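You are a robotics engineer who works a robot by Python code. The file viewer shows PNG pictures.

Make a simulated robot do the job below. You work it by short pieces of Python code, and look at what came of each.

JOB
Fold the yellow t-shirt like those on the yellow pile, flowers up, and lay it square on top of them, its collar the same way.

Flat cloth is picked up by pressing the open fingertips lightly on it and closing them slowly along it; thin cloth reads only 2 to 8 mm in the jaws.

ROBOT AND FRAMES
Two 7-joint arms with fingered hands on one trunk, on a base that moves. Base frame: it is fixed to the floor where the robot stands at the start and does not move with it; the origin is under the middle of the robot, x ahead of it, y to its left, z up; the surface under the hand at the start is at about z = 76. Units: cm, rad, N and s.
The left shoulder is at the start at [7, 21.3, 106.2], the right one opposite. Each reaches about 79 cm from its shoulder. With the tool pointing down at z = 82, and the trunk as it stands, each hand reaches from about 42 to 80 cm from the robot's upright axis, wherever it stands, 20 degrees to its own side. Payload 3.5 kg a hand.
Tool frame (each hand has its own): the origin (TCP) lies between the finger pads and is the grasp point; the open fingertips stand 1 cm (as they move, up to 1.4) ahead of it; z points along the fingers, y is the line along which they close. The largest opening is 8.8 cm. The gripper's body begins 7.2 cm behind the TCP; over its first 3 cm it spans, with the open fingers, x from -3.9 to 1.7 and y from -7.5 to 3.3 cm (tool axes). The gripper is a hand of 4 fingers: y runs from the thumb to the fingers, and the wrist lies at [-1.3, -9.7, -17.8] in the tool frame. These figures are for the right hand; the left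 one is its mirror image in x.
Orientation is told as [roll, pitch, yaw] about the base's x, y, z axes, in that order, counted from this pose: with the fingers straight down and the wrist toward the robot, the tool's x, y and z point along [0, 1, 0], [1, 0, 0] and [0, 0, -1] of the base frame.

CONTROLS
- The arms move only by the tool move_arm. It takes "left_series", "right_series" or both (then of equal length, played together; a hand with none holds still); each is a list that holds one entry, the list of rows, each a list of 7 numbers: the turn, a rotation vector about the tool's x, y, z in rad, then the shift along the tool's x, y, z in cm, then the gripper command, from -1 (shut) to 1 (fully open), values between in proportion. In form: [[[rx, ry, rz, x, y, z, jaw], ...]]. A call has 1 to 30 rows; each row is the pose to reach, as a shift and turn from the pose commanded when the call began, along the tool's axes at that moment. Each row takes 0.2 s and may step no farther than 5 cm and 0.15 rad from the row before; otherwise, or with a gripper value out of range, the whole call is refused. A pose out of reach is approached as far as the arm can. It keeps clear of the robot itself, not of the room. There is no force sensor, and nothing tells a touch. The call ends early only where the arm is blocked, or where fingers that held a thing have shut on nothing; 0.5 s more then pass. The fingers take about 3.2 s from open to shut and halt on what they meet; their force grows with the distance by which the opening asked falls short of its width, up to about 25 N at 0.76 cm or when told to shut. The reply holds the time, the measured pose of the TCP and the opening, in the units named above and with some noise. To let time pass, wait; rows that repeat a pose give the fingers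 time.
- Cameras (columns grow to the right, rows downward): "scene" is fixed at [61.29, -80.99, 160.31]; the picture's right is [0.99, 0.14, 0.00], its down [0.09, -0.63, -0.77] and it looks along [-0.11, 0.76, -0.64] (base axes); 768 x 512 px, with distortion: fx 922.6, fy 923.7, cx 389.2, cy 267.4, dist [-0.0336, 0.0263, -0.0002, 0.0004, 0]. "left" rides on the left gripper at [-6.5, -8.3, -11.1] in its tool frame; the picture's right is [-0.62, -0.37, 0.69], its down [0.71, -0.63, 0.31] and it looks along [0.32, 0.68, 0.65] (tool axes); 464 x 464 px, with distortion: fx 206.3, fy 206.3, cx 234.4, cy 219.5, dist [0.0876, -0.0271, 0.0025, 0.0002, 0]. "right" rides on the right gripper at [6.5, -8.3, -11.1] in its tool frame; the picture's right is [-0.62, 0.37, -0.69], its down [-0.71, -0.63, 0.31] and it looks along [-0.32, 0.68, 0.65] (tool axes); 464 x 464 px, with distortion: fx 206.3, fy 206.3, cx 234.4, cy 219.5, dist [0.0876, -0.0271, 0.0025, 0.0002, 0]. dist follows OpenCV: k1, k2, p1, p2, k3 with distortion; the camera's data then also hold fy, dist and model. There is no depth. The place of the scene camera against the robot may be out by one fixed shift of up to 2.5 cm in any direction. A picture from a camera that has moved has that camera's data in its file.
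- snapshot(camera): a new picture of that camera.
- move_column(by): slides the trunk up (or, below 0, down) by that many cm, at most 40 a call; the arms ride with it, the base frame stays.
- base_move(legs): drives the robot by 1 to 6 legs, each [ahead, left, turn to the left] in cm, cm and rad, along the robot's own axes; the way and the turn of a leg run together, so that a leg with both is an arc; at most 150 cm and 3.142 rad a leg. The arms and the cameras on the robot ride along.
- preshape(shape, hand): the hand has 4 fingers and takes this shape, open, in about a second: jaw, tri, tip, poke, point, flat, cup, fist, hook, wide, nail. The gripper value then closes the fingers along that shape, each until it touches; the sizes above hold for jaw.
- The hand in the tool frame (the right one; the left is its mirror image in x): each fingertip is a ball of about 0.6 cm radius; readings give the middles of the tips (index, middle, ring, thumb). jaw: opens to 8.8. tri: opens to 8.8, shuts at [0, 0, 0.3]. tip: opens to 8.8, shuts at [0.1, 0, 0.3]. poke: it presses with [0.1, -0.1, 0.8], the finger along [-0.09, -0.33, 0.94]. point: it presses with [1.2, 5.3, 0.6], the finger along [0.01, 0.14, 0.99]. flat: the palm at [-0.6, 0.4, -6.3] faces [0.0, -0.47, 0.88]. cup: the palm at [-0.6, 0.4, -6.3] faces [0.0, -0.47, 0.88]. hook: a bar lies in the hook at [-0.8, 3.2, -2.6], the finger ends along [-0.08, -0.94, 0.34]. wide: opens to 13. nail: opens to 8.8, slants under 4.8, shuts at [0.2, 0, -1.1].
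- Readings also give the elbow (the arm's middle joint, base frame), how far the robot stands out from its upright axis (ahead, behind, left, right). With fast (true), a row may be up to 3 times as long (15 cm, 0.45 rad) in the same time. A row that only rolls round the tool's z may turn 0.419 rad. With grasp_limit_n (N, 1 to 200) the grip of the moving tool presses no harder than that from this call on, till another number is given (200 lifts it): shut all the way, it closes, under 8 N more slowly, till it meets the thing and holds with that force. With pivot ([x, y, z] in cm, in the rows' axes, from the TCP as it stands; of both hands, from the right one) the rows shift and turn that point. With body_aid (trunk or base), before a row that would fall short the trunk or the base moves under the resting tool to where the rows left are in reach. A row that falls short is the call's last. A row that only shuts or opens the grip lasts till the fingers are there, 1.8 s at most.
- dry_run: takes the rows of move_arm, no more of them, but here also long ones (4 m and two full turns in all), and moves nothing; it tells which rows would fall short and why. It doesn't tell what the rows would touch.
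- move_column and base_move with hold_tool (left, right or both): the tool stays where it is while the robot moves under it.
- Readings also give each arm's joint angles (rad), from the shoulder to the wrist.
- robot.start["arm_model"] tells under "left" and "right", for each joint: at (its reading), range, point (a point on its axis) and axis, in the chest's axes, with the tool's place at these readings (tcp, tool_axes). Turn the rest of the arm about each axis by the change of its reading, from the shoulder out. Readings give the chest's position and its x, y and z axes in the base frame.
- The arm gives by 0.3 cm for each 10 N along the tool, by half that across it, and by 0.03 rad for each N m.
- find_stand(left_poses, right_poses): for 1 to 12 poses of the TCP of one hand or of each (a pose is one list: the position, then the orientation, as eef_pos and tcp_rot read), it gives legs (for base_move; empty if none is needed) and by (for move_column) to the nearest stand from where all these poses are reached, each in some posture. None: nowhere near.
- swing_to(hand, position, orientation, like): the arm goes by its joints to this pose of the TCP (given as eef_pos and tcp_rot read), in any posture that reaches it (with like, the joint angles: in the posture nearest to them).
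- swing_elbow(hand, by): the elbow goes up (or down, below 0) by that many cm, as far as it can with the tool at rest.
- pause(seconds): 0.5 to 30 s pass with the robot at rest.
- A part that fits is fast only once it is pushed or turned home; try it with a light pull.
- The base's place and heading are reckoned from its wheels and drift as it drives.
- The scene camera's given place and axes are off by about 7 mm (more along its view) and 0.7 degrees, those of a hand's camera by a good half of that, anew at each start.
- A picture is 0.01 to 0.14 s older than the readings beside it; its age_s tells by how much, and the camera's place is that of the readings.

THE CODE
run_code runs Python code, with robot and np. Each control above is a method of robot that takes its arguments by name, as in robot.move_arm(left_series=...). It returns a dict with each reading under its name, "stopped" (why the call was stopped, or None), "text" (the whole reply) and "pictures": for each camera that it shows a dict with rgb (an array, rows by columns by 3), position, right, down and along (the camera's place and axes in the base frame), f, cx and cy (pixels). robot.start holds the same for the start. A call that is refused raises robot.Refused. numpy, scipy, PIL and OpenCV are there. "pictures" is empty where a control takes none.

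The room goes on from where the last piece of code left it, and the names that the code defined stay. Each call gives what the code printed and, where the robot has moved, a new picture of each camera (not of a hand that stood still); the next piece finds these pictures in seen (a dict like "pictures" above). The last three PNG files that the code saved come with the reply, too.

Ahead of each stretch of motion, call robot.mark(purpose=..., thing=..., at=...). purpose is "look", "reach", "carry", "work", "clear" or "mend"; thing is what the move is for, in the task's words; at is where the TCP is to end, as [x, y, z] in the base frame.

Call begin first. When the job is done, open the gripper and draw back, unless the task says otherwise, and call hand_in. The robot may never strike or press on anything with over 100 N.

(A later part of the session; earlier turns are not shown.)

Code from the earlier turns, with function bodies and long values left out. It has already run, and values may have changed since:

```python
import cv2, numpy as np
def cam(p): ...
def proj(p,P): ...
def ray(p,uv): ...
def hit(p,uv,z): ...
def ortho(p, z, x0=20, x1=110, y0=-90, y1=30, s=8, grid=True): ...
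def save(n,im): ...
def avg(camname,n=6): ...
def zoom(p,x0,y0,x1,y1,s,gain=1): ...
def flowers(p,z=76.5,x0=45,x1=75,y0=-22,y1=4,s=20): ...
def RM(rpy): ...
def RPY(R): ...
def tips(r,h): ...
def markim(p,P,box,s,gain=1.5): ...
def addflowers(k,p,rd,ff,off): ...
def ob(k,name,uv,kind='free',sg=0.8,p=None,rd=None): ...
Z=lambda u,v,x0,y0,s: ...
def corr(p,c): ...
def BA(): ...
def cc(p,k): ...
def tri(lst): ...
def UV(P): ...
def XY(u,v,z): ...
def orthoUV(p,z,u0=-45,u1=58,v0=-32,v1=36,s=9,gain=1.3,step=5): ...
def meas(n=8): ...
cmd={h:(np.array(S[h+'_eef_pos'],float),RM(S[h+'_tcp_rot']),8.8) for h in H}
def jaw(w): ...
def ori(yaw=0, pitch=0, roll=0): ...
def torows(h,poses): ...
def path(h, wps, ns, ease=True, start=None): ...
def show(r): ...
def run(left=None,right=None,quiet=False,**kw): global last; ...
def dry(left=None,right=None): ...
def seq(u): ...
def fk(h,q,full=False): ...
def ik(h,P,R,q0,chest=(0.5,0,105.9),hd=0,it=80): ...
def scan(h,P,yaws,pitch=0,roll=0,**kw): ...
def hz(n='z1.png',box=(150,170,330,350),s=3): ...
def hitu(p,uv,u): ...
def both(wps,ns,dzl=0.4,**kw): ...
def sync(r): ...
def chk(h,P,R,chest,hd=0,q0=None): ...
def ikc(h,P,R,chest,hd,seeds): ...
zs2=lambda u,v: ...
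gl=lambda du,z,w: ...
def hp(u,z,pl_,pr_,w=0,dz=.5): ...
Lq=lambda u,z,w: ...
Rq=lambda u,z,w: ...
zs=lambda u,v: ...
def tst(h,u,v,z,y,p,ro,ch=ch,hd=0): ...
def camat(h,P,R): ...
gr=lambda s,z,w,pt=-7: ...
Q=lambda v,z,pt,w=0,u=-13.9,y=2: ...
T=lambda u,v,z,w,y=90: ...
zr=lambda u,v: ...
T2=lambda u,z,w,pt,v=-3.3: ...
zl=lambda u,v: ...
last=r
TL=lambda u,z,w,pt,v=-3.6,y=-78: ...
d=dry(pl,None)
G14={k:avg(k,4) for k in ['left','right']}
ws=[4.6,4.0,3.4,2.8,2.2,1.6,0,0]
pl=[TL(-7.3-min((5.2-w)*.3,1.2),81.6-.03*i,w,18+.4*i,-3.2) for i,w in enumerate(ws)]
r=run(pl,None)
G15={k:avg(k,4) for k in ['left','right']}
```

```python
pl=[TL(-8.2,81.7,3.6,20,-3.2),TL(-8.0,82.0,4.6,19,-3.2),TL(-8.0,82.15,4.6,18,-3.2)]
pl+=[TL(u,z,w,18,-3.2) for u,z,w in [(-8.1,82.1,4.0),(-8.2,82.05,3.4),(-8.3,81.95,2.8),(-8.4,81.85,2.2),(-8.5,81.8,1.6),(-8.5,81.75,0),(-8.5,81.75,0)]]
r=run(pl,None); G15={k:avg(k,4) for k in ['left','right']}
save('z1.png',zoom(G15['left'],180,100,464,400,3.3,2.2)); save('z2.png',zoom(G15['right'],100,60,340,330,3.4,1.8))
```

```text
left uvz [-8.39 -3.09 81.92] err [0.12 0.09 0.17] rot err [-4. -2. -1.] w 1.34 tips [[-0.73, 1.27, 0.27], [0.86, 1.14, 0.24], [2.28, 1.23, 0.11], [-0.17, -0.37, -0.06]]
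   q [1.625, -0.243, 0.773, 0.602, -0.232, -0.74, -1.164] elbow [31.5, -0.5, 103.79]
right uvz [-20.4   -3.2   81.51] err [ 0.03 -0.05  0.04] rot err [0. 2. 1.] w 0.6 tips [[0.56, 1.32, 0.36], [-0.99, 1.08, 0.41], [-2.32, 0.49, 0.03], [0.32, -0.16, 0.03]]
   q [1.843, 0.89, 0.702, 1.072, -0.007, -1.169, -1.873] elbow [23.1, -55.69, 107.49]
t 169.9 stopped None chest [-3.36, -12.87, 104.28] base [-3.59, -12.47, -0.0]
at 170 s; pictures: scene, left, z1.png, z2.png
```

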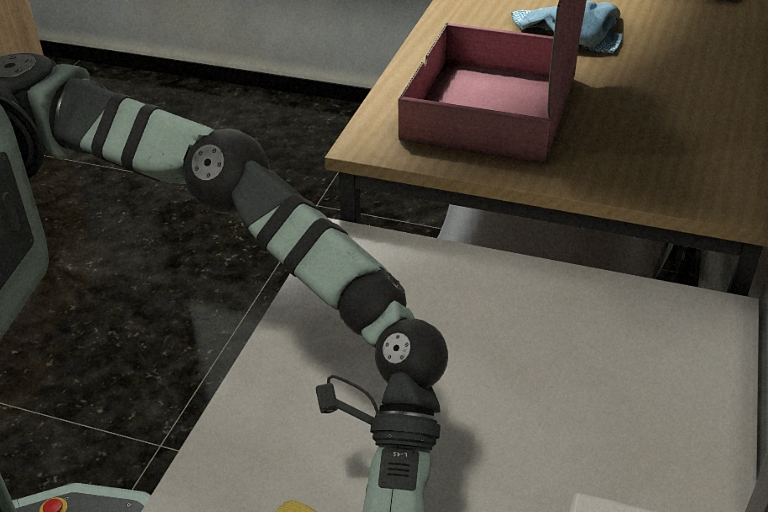

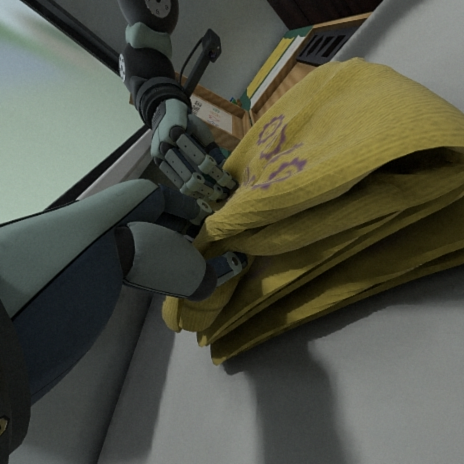

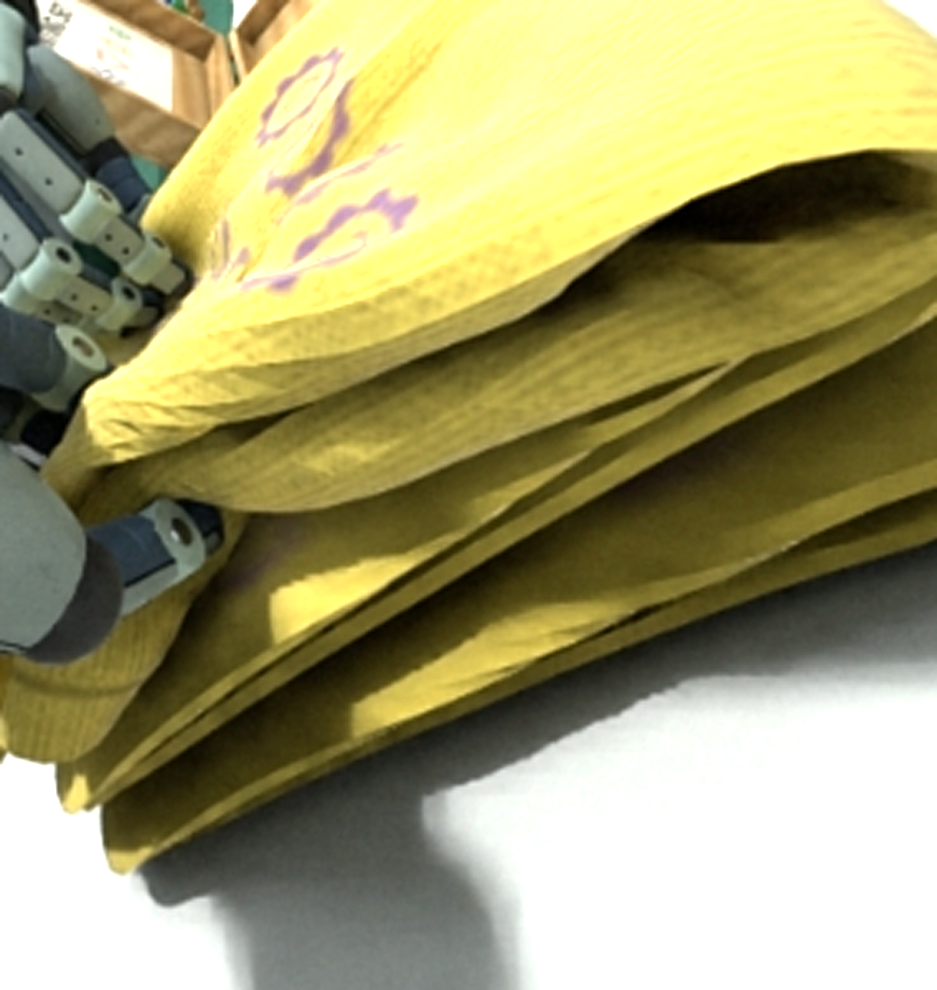

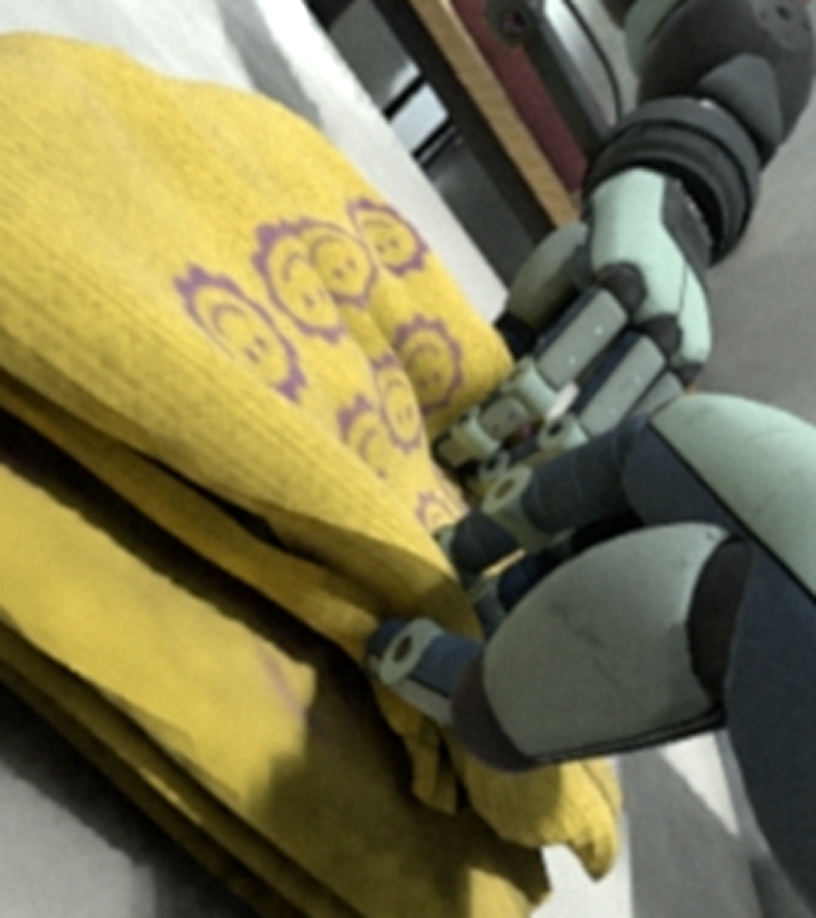

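```python
print(UV(cmd['left'][0]),UV(cmd['right'][0]))
robot.mark(purpose="mend",thing="yellow t-shirt",at=list(map(float,XY(-21,-3.2,81.8))))
pl=path('left',[TL(-8.1,82.5,0,20,-3.2),TL(-7.0,82.4,0,26,-3.2)],[3,5])
pr=path('right',[T2(-20.5,82.0,0,20,-3.2),T2(-20.9,81.9,0,24,-3.2)],[3,5])
d=dry(pl,pr)
if 'short' not in d['text']:
    r=run(pl,pr); G16={k:avg(k,4) for k in ['left','right']}
    save('z1.png',zoom(G16['left'],140,20,464,400,2.7,1.9)); save('z2.png',zoom(G16['right'],0,20,340,400,2.6,1.8))
```

```text
[-8.5  -3.2  81.75] [-20.36  -3.24  81.47]
every row is in reach
left fingertips at the last pose, as now bent (base frame): [[53.8, -32.2, 82.7], [55.3, -32.0, 82.7], [56.5, -31.8, 82.8], [54.1, -30.5, 82.3]]
right fingertips at the last pose, as now bent (base frame): [[51.6, -43.2, 82.1], [53.2, -43.7, 82.0], [54.4, -44.7, 82.1], [51.6, -44.8, 81.8]]
left uvz [-7.06 -3.24 82.34] err [-0.05 -0.05 -0.06] rot err [-2.  4. -5.] w 0.43 tips [[-0.58, 1.13, 0.47], [1.05, 0.95, 0.26], [2.23, 0.58, 0.04], [-0.2, -0.48, 0.11]]
   q [1.602, -0.131, 0.82, 0.716, -0.354, -0.675, -1.194] elbow [32.28, 2.7, 103.21]
right uvz [-20.77  -3.2   81.89] err [ 0.02  0.13 -0.01] rot err [1. 4. 6.] w 0.6 tips [[0.48, 1.33, 0.42], [-0.99, 1.08, 0.41], [-2.32, 0.49, 0.03], [0.32, -0.16, 0.03]]
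   q [1.731, 0.923, 0.833, 0.993, -0.061, -1.262, -1.847] elbow [22.81, -56.19, 105.51]
t 172.2 stopped None chest [-3.33, -12.87, 104.27] base [-3.59, -12.47, -0.0]
at 172 s; pictures: scene, right, left, z1.png, z2.png
```

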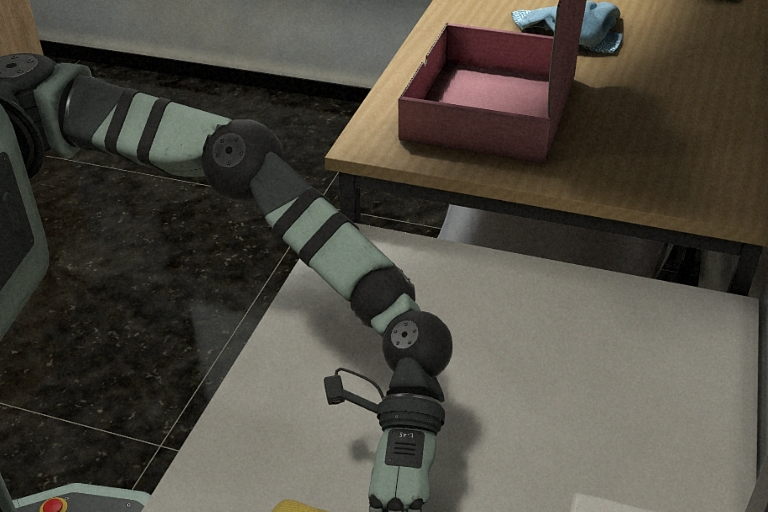

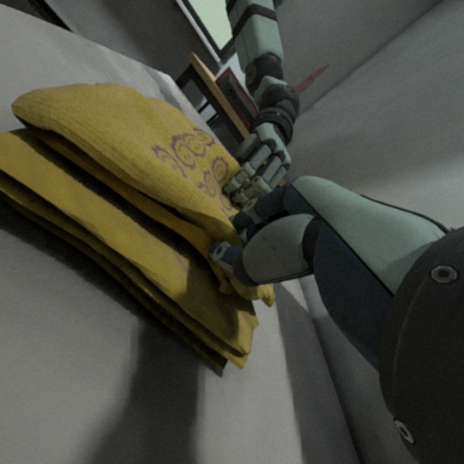

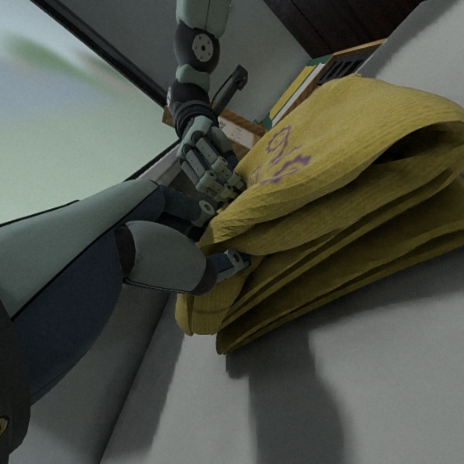

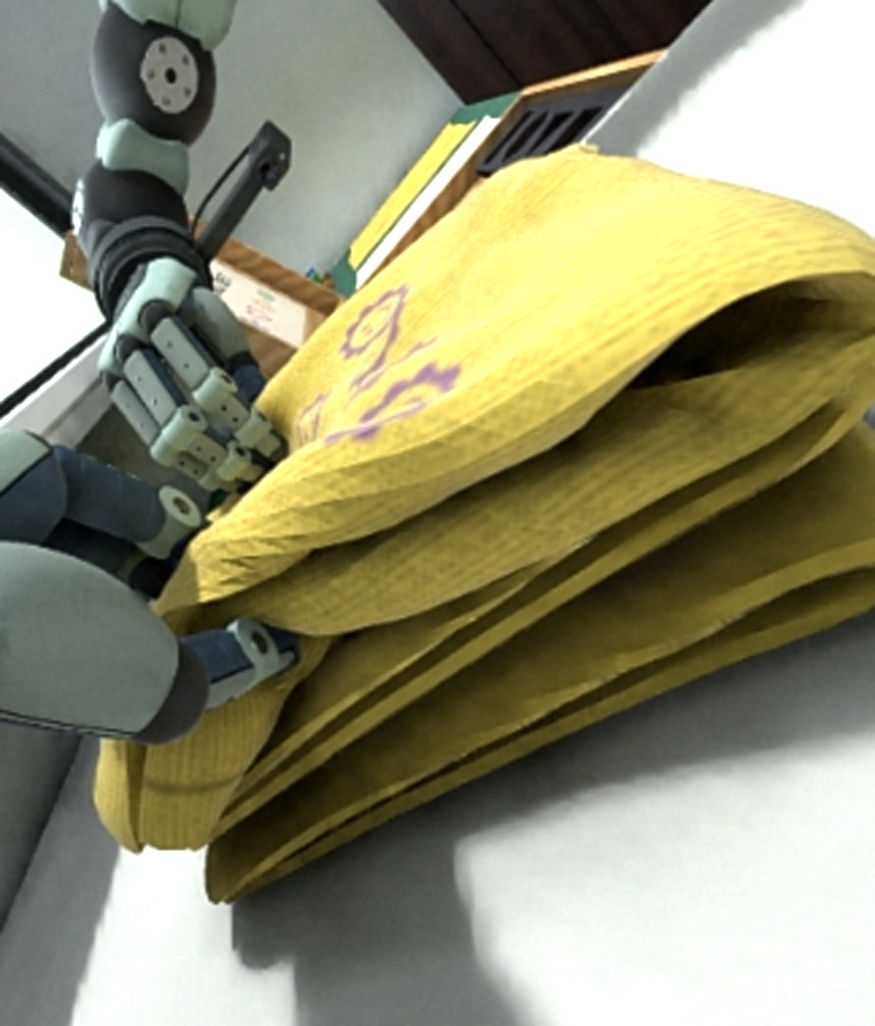

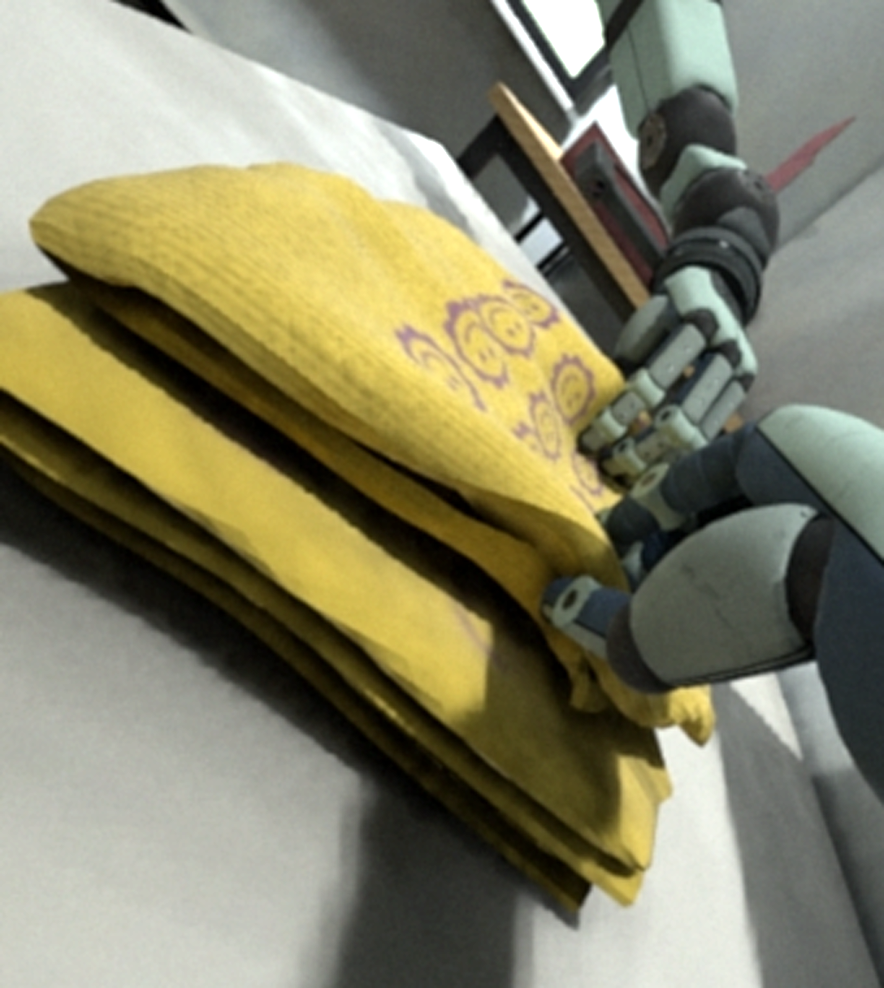

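```python
import inspect
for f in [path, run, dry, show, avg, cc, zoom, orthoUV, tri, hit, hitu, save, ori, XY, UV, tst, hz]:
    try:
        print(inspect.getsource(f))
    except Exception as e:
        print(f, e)
print(cmd)
print({k:v for k,v in last.items() if k not in ('pictures','text')} if isinstance(last,dict) else last)
pl=avg('left',3); pr=avg('right',3); ps=avg('scene',2)
print(type(pl), pl.keys())
```

```text
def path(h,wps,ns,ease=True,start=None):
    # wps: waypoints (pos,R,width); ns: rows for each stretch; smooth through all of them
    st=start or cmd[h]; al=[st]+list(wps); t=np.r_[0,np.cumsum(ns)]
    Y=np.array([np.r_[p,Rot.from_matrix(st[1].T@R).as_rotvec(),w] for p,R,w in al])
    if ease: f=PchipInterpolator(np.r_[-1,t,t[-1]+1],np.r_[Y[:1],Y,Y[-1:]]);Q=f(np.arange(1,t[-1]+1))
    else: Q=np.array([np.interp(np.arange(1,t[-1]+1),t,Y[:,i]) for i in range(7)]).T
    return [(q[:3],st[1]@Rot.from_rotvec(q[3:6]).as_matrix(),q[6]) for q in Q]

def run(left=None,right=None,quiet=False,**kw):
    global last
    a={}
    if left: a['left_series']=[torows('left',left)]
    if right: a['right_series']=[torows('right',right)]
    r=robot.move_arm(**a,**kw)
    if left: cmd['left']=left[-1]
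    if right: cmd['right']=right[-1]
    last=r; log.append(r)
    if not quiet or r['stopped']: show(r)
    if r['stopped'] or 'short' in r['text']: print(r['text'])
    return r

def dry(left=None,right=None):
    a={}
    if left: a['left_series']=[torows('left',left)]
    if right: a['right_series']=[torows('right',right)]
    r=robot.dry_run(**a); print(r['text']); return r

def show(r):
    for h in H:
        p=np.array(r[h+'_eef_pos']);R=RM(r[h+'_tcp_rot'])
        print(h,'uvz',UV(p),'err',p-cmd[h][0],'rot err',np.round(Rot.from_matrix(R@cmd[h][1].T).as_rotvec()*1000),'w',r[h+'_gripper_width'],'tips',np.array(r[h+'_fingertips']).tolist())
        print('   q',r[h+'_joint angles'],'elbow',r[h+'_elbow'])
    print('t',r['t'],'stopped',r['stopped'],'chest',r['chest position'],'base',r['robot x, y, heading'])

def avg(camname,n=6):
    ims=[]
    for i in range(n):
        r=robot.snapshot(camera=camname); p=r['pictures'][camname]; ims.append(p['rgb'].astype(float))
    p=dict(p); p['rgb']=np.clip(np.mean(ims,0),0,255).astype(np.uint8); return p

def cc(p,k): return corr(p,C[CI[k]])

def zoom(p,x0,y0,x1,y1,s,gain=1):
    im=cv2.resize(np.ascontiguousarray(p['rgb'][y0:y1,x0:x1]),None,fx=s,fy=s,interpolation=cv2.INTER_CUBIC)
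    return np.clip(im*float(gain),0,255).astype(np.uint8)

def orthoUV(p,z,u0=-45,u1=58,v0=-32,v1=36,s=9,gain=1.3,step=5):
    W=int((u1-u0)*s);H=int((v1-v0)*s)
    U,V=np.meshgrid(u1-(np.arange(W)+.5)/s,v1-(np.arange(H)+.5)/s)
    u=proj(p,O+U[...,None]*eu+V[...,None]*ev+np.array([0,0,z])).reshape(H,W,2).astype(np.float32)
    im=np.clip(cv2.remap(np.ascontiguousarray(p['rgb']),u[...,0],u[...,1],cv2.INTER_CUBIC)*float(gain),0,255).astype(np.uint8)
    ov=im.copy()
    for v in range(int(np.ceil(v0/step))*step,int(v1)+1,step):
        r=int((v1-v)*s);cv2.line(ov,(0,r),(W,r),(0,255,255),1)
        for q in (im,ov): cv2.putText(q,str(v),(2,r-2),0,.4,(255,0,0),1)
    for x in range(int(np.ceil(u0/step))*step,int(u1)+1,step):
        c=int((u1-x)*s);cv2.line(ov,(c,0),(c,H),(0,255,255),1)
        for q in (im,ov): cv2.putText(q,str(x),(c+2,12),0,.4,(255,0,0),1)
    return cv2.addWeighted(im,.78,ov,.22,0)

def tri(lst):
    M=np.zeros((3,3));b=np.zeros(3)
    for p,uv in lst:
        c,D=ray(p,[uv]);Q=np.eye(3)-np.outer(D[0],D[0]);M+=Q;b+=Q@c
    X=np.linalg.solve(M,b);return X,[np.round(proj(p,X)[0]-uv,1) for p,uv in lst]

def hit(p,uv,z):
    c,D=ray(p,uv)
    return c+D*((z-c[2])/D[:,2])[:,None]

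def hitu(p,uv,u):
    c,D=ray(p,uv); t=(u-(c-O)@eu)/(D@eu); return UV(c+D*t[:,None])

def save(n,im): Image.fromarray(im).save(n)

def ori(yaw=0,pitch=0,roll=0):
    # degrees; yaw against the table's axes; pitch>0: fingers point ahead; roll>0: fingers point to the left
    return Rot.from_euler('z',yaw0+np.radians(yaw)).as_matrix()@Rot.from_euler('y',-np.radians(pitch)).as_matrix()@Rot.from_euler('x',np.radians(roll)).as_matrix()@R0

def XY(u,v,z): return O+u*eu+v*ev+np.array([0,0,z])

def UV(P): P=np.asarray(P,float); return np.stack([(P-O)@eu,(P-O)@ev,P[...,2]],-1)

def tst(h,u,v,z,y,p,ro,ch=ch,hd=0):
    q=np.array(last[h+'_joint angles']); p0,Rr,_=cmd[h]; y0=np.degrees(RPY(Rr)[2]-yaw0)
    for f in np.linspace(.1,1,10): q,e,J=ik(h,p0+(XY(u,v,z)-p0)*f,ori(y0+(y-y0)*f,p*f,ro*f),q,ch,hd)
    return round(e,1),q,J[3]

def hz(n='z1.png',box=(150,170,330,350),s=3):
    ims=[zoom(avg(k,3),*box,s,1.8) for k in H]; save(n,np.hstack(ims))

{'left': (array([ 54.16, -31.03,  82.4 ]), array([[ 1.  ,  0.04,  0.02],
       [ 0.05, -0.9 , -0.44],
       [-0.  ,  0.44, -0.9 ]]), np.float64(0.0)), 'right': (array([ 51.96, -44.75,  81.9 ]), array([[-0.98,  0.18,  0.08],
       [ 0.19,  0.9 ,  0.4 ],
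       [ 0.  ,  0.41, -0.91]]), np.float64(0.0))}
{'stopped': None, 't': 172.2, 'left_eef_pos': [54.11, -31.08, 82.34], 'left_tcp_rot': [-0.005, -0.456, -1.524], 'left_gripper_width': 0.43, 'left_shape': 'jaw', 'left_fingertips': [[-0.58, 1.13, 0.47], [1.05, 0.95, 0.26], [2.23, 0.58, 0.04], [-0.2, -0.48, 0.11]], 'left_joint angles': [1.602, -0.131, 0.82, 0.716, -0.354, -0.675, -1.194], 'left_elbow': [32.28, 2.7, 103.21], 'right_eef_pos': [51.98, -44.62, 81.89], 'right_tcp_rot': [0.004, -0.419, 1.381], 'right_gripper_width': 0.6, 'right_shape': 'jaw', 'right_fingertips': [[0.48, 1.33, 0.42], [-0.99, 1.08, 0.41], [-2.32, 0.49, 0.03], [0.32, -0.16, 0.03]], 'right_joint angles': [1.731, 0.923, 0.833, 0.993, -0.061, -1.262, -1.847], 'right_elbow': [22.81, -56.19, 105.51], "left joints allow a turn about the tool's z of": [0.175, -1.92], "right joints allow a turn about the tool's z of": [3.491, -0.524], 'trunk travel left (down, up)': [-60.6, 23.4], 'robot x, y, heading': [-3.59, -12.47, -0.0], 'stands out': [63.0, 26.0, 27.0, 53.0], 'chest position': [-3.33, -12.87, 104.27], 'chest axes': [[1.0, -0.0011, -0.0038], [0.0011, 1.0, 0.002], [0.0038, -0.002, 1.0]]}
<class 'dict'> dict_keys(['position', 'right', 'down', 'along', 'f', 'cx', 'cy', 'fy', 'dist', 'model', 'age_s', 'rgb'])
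at 172 s; pictures: none, as the robot has not moved
```

```python
save('a1.png',zoom(pl,0,0,464,464,2,1.4)); save('a2.png',zoom(pr,0,0,464,464,2,1.4)); save('a3.png',zoom(ps,0,0,768,512,1.5,1.0))
```

```text
at 172 s; pictures: a1.png, a2.png, a3.png
```

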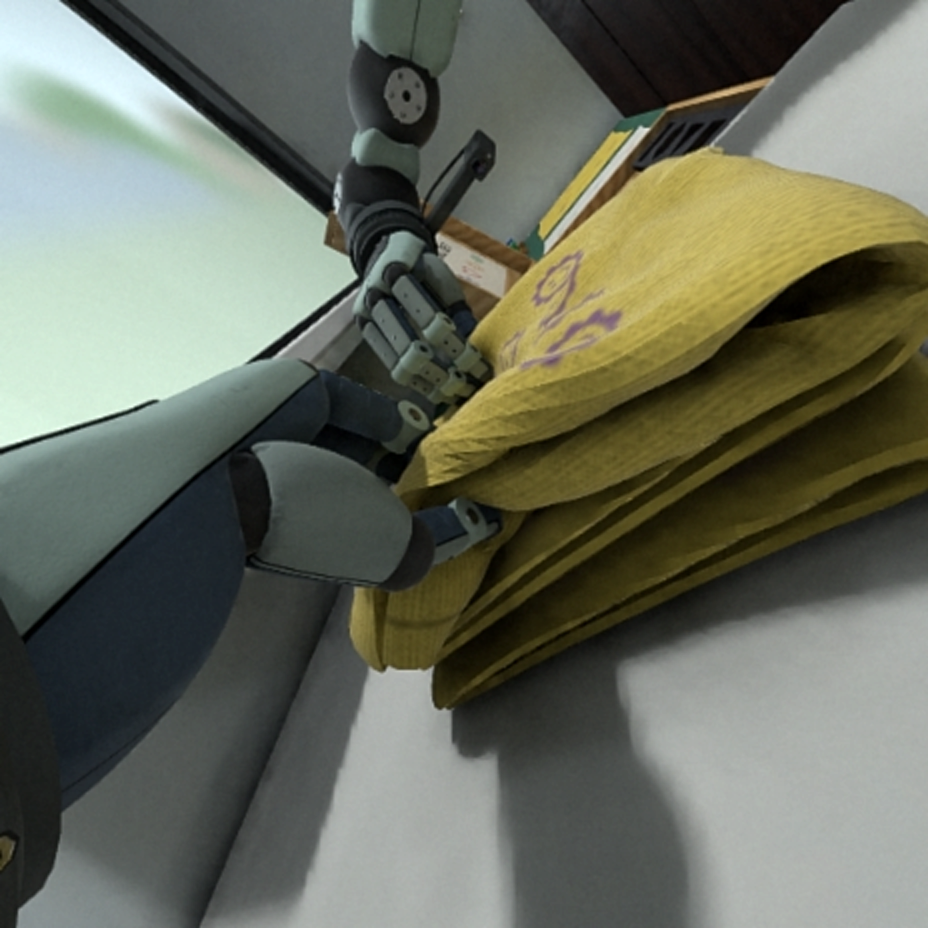

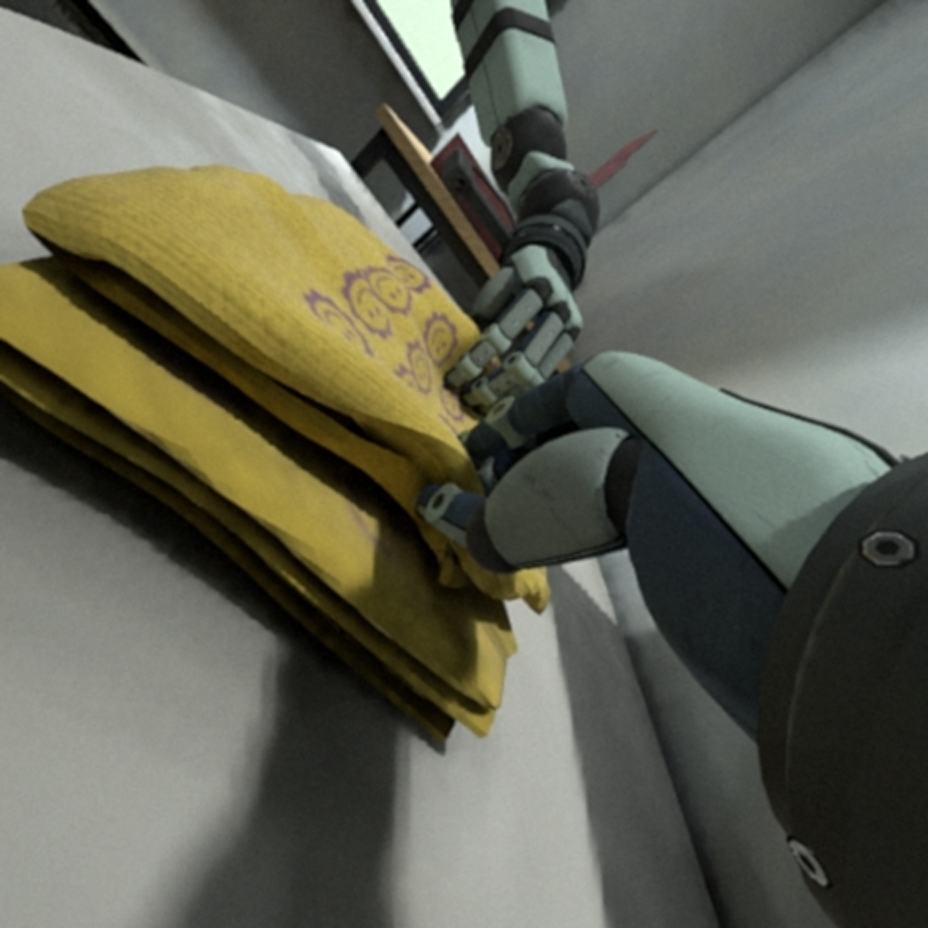

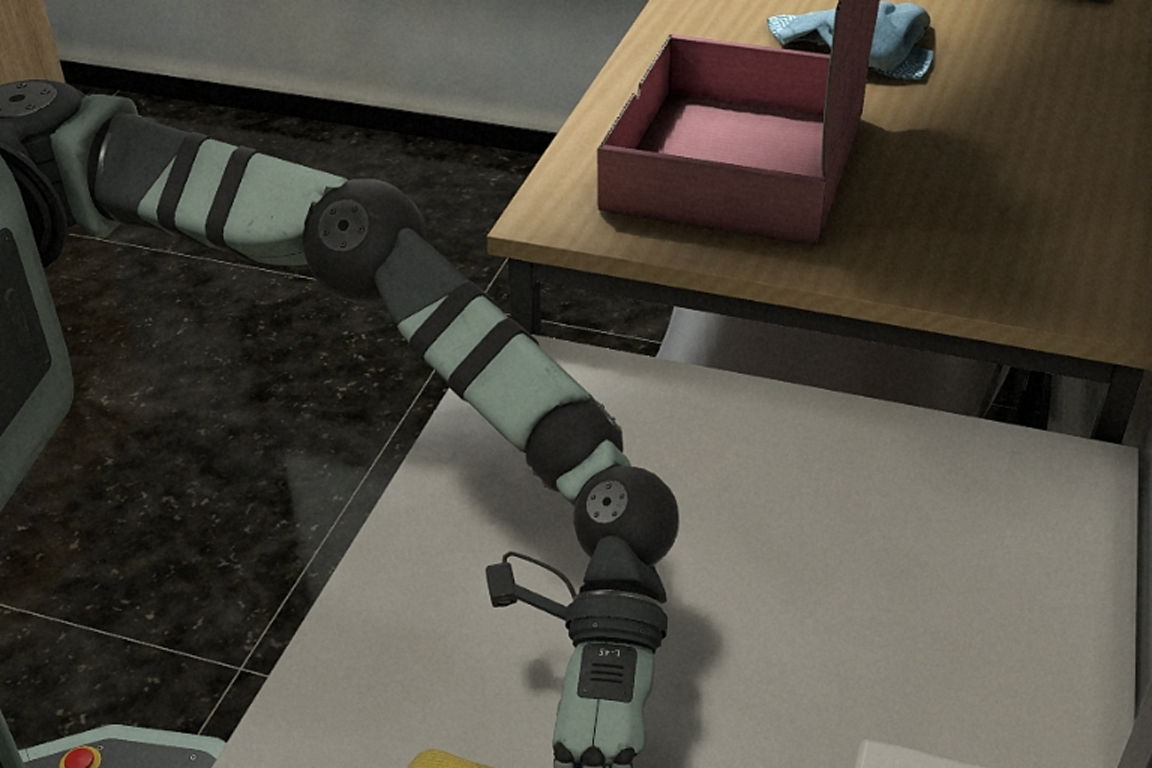

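```python
pl=avg('left',8); pr=avg('right',8)
def rotv(im,ang):
    h,w=im.shape[:2]; M=cv2.getRotationMatrix2D((w/2,h/2),ang,1); return cv2.warpAffine(im,M,(w,h))
def vcam(p,look,up=np.array([0,0,1.]),f=700,W=1100,Hh=700,gain=1.8):
    c=np.array(p['position'],float); a=look-c; a/=np.linalg.norm(a); r=np.cross(a,up); r/=np.linalg.norm(r); d=np.cross(a,r)
    X,Y=np.meshgrid((np.arange(W)-W/2)/f,(np.arange(Hh)-Hh/2)/f)
    P=c+20*(a+X[...,None]*r+Y[...,None]*d)
    u=proj(p,P.reshape(-1,3)).reshape(Hh,W,2).astype(np.float32)
    im=np.clip(cv2.remap(np.ascontiguousarray(p['rgb']),u[...,0],u[...,1],cv2.INTER_CUBIC)*float(gain),0,255).astype(np.uint8)
    return im,dict(position=c,right=r,down=d,along=a,f=f,fy=f,cx=W/2,cy=Hh/2,dist=[0,0,0,0,0],rgb=im)
PL=cc(pl,'left');PR=cc(pr,'right')
print(UV(PL['position']),UV(PR['position']))
i1,VL=vcam(PL,XY(-7,-6,80.5),f=600,gain=2.0); i2,VR=vcam(PR,XY(-22,-6,80.5),f=600,gain=1.6)
save('a1.png',i1); save('a2.png',i2)
```

```text
[  3.39 -12.67  88.11] [-32.98 -10.12  88.95]
at 172 s; pictures: a1.png, a2.png
```

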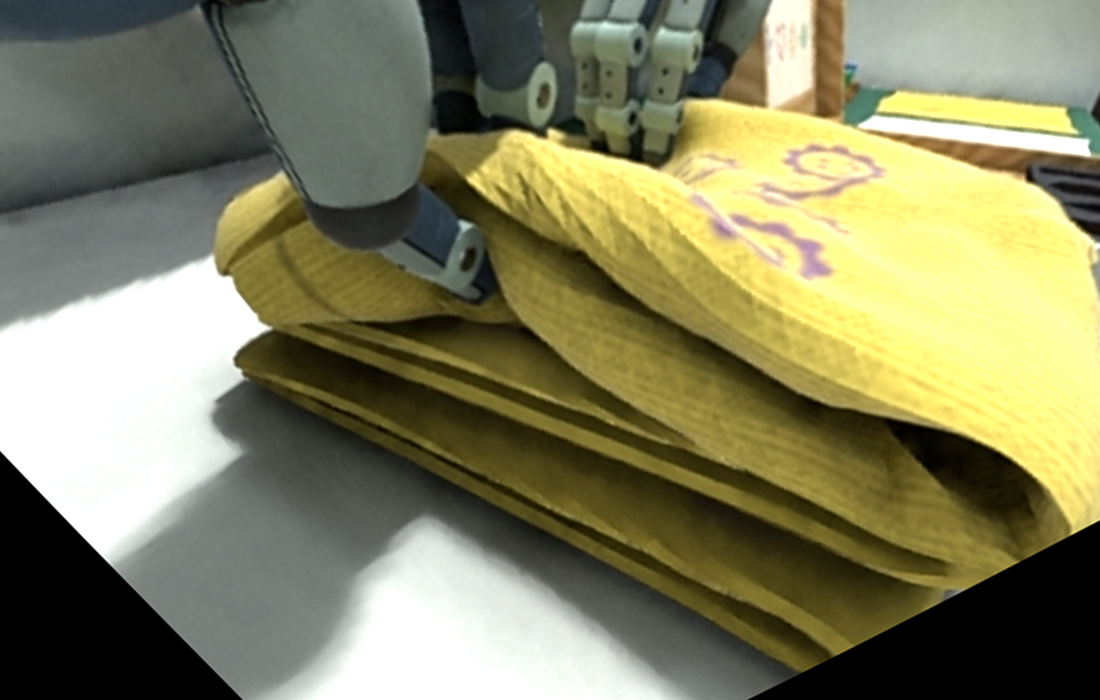

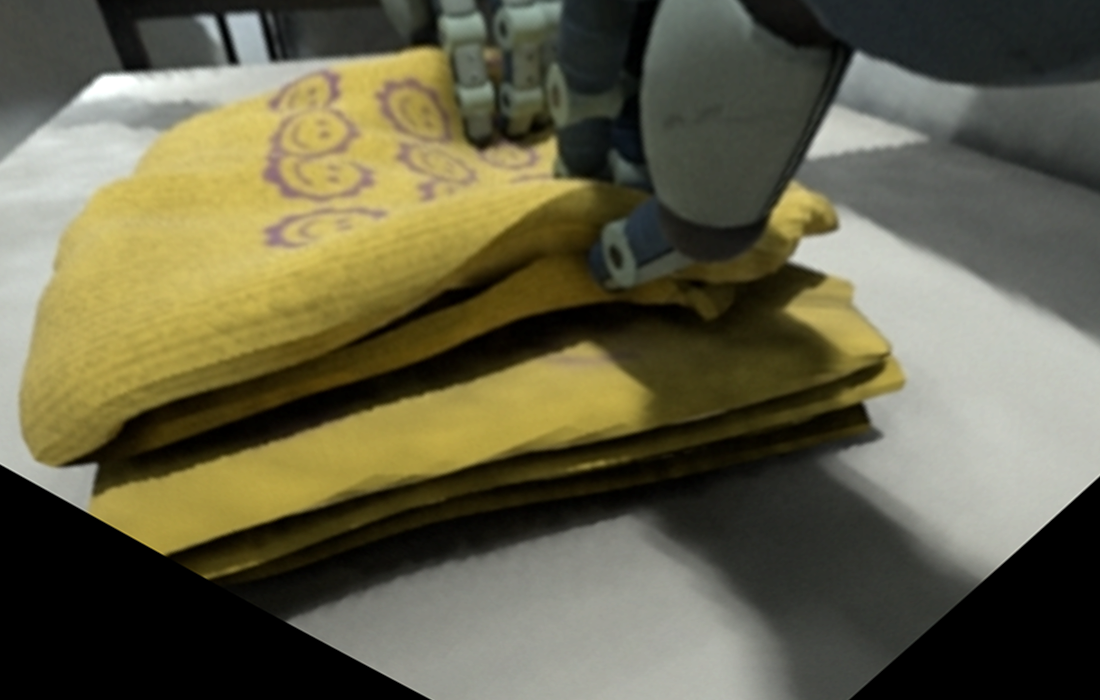

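```python
def hv(V,uv,z):
    out=[]
    for (x,y) in uv:
        D=V['along']+(x-V['cx'])/V['f']*V['right']+(y-V['cy'])/V['f']*V['down']; c=V['position']
        out.append(UV(c+D*(z-c[2])/D[2]))
    return np.round(out,1)
print('right cam pile top edge',hv(VR,[(170,553),(400,490),(600,432),(880,352),(850,285),(95,500)],79.2))
print('right cam pile bottom',hv(VR,[(230,583),(500,520),(868,430)],76.2))
for z in (79.3,80,81): print('packet',z,hv(VR,[(45,462),(110,455),(300,392),(450,340),(710,318),(835,222)],z))
print('left cam pile top edge',hv(VL,[(290,325),(500,395),(700,460),(950,575)],79.2))
print('left cam pile bottom',hv(VL,[(240,372),(500,512),(800,668)],76.2))
for z in (79.3,80,81): print('packet',z,hv(VL,[(262,320),(218,270),(530,335),(700,445),(950,565),(1050,535)],z))
a=orthoUV(PR,79.5,-30,2,-22,12,24,1.4); b=orthoUV(PL,79.5,-30,2,-22,12,24,1.8)
save('a1.png',np.hstack([b,a]))
```

```text
right cam pile top edge [[-23.9 -14.4  79.2]
 [-23.9 -10.1  79.2]
 [-23.8  -5.4  79.2]
 [-23.6   3.1  79.2]
 [-20.4   5.1  79.2]
 [-22.  -16.   79.2]]
right cam pile bottom [[-22.6 -14.3  76.2]
 [-23.1  -7.8  76.2]
 [-23.8   3.8  76.2]]
packet 79.3 [[-20.5 -17.2  79.3]
 [-20.7 -15.9  79.3]
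 [-19.9 -11.9  79.3]
 [-19.   -7.9  79.3]
 [-20.6  -0.4  79.3]
 [-16.3   8.   79.3]]
packet 80 [[-21.4 -16.7  80. ]
 [-21.6 -15.5  80. ]
 [-20.9 -11.8  80. ]
 [-20.   -8.   80. ]
 [-21.5  -1.1  80. ]
 [-17.6   6.7  80. ]]
packet 81 [[-22.7 -16.   81. ]
 [-22.9 -14.9  81. ]
 [-22.2 -11.6  81. ]
 [-21.5  -8.3  81. ]
 [-22.8  -2.1  81. ]
 [-19.3   4.8  81. ]]
left cam pile top edge [[ -5.7   2.6  79.2]
 [ -6.3  -5.   79.2]
 [ -6.7 -10.1  79.2]
 [ -6.2 -14.9  79.2]]
left cam pile bottom [[ -5.6   6.3  76.2]
 [ -5.3  -5.5  76.2]
 [ -5.2 -13.2  76.2]]
packet 79.3 [[ -5.4   3.4  79.3]
 [ -6.8   8.   79.3]
 [ -9.   -4.   79.3]
 [ -7.   -9.9  79.3]
 [ -6.4 -14.8  79.3]
 [ -8.1 -16.3  79.3]]
packet 80 [[ -4.7   2.1  80. ]
 [ -6.    6.3  80. ]
 [ -8.   -4.7  80. ]
 [ -6.2 -10.2  80. ]
 [ -5.6 -14.6  80. ]
 [ -7.2 -16.1  80. ]]
packet 81 [[ -3.7   0.3  81. ]
 [ -4.9   4.   81. ]
 [ -6.6  -5.7  81. ]
 [ -5.  -10.5  81. ]
 [ -4.5 -14.4  81. ]
 [ -5.9 -15.6  81. ]]
at 172 s; pictures: a1.png
```

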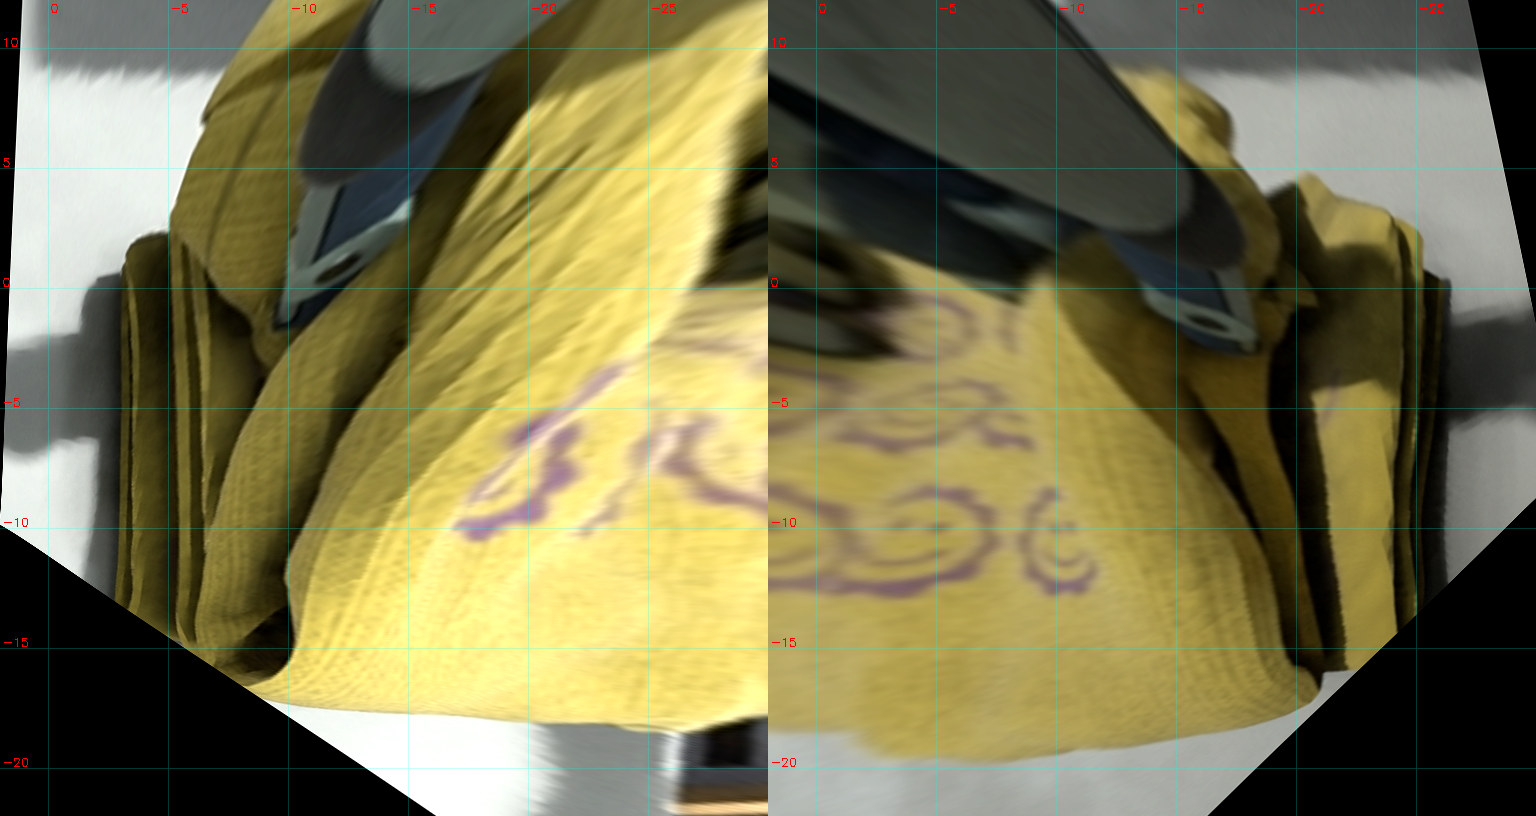

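```python
robot.mark(purpose="carry",thing="yellow t-shirt",at=[float(x) for x in XY(-22.0,-3.2,81.7)])
L=path('left',[TL(-7.4,82.9,0,26,-3.2),TL(-7.9,82.2,0,25,-3.2)],[2,3])
R=path('right',[T2(-21.45,82.4,0,22,-3.2),T2(-22.1,81.7,0,20,-3.2)],[2,3])
d=dry(L,R)
if 'short' not in d['text']:
    r=run(L,R)
    PL=cc(avg('left',5),'left');PR=cc(avg('right',5),'right')
    i1,VL=vcam(PL,XY(-7,-6,80.5),f=600,gain=1.8); i2,VR=vcam(PR,XY(-22,-6,80.5),f=600,gain=1.5)
    save('a1.png',i1); save('a2.png',i2)
```

```text
every row is in reach
left fingertips at the last pose, as now bent (base frame): [[53.4, -33.0, 82.3], [55.0, -32.8, 82.3], [56.4, -32.2, 82.4], [53.8, -31.4, 81.9]]
right fingertips at the last pose, as now bent (base frame): [[51.5, -44.4, 81.8], [53.0, -44.9, 81.7], [54.2, -45.8, 81.9], [51.4, -46.0, 81.6]]
left uvz [-7.92 -3.27 82.22] err [-0.07 -0.01  0.02] rot err [-4.  2. -0.] w 0.38 tips [[-0.76, 1.12, 0.45], [0.89, 1.03, 0.28], [2.23, 0.58, 0.04], [-0.2, -0.48, 0.11]]
   q [1.602, -0.162, 0.813, 0.693, -0.335, -0.672, -1.185] elbow [32.11, 1.81, 103.2]
right uvz [-21.88  -3.12  81.74] err [0.11 0.21 0.04] rot err [ 8. -4. -0.] w 0.55 tips [[0.48, 1.33, 0.42], [-0.76, 1.11, 0.37], [-2.3, 0.55, 0.07], [0.32, -0.16, 0.03]]
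   q [1.787, 0.911, 0.749, 0.997, -0.049, -1.25, -1.861] elbow [22.8, -56.1, 106.41]
t 173.8 stopped None chest [-3.33, -12.83, 104.28] base [-3.59, -12.47, -0.0]
at 174 s; pictures: scene, right, left, a1.png, a2.png
```

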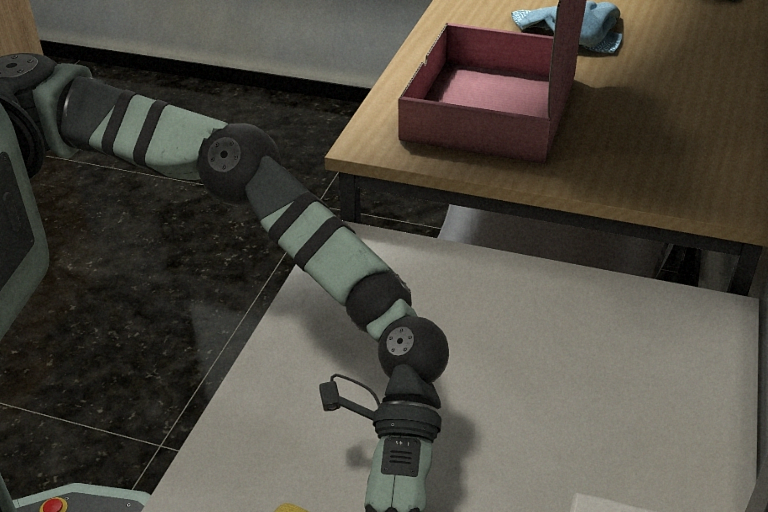

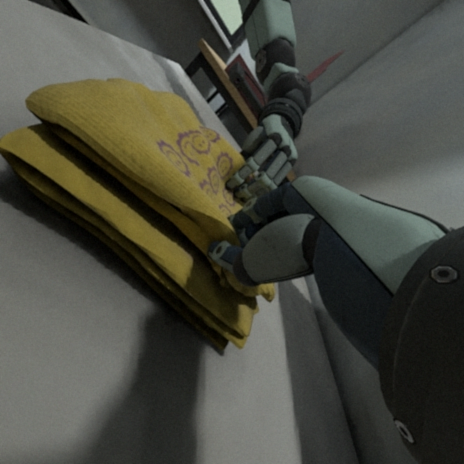

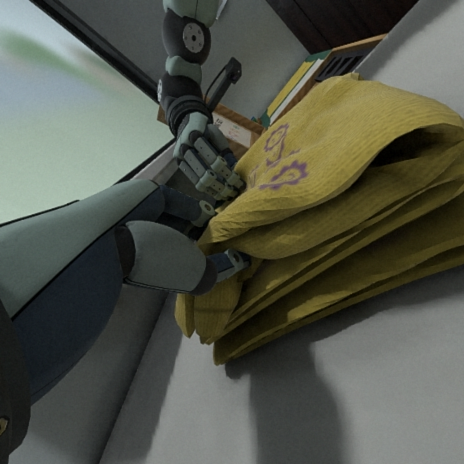

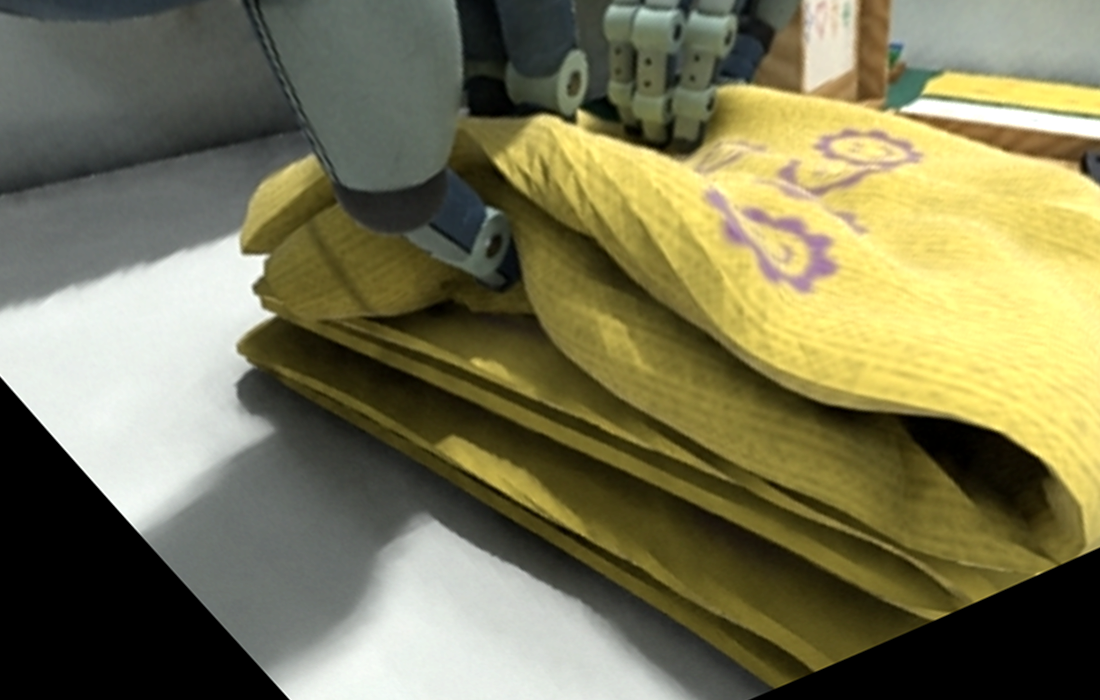

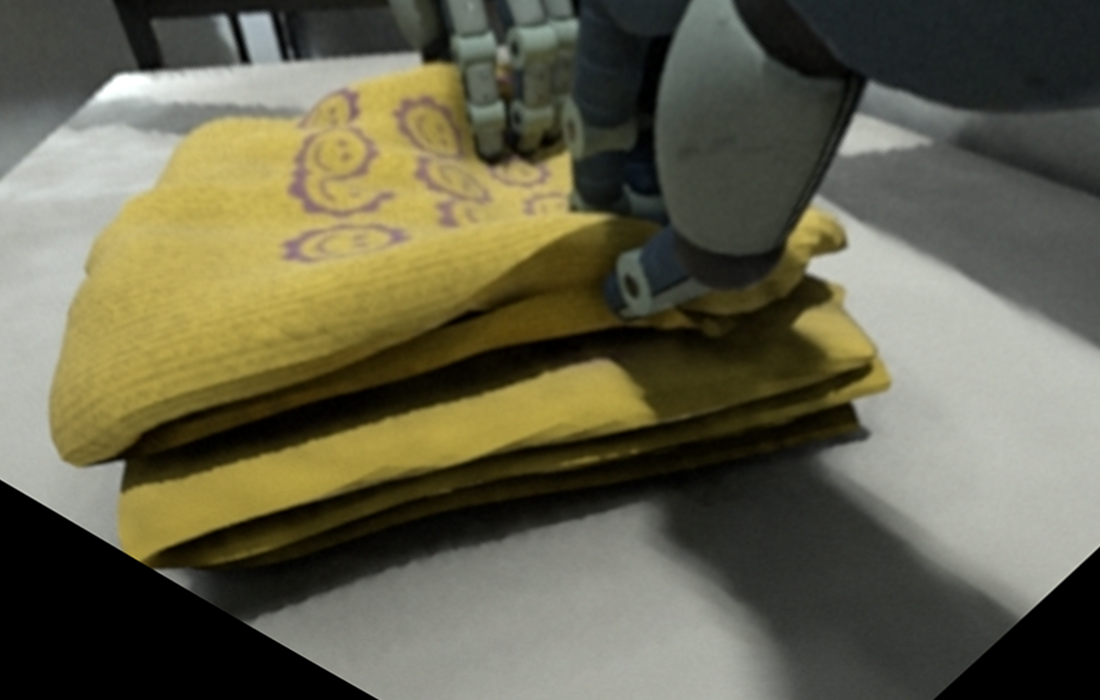

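```python
robot.mark(purpose="clear",thing="yellow t-shirt",at=[float(x) for x in XY(-27.3,-3.2,88)])
L=path('left',[TL(-6.7,82.1,3.5,20,-3.2),TL(-4.8,81.9,3.5,15,-3.2),TL(-2.2,81.8,3.5,12,-3.2),TL(-1.2,84,3.5,12,-3.2),TL(-2,90,3.5,12,-3.2)],[7,3,3,2,3])
R=path('right',[T2(-23.3,81.7,3.5,13,-3.2),T2(-25,81.6,3.5,6,-3.2),T2(-27.3,81.6,3.5,0,-3.2),T2(-27.6,84,3.5,-2,-3.2),T2(-26,90,3.5,0,-3.2)],[7,3,3,2,3])
for (p,Rr,w) in R[::2]:
    print(np.round(UV(p+Rr@np.array([-1.3,-9.7,-17.8])),1),end=' ')
d=dry(L,R)
if 'short' not in d['text']:
    r=run(L,R)
    PL=cc(avg('left',5),'left');PR=cc(avg('right',5),'right')
    i1,VL=vcam(PL,XY(-12,-6,80.5),f=800,gain=1.6); i2,VR=vcam(PR,XY(-17,-6,80.5),f=800,gain=1.5)
    save('a1.png',i1); save('a2.png',i2)
```

```text
[-37.3  -2.4  95.2] [-37.2  -2.4  95.5] [-37.   -2.4  96.2] [-36.8  -2.4  96.9] [-36.6  -2.3  97.8] [-36.7  -2.3  98.7] [-37.   -2.2  99.4] [-36.7  -2.2 102.1] [-36.   -2.2 106.7] every row is in reach
left fingertips at the last pose, as now bent (base frame): [[54.4, -27.1, 89.8], [55.9, -26.9, 89.9], [57.3, -26.4, 90.1], [54.8, -25.5, 89.8]]
right fingertips at the last pose, as now bent (base frame): [[50.8, -48.3, 89.6], [52.3, -48.8, 89.6], [53.5, -49.7, 89.9], [50.7, -49.8, 90.0]]
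left uvz [-1.89 -3.19 90.03] err [0.03 0.11 0.03] rot err [-2.  2. -2.] w 3.46 tips [[-0.54, 2.33, 0.41], [0.97, 2.41, 0.26], [2.31, 2.4, 0.01], [-0.06, -2.45, 0.28]]
   q [1.902, -0.099, 0.726, 0.826, -0.237, -0.833, -1.063] elbow [31.59, 3.8, 111.72]
right uvz [-25.95  -3.16  90.06] err [0.04 0.05 0.06] rot err [5. 3. 1.] w 3.43 tips [[0.56, 2.39, 0.27], [-0.89, 2.29, 0.4], [-2.3, 2.4, 0.05], [-0.12, -2.34, 0.39]]
   q [2.248, 0.728, 0.288, 1.075, 0.112, -1.269, -1.855] elbow [22.61, -53.03, 116.29]
t 178.5 stopped None chest [-3.31, -12.84, 104.27] base [-3.59, -12.47, -0.0]
at 179 s; pictures: scene, right, left, a1.png, a2.png
```

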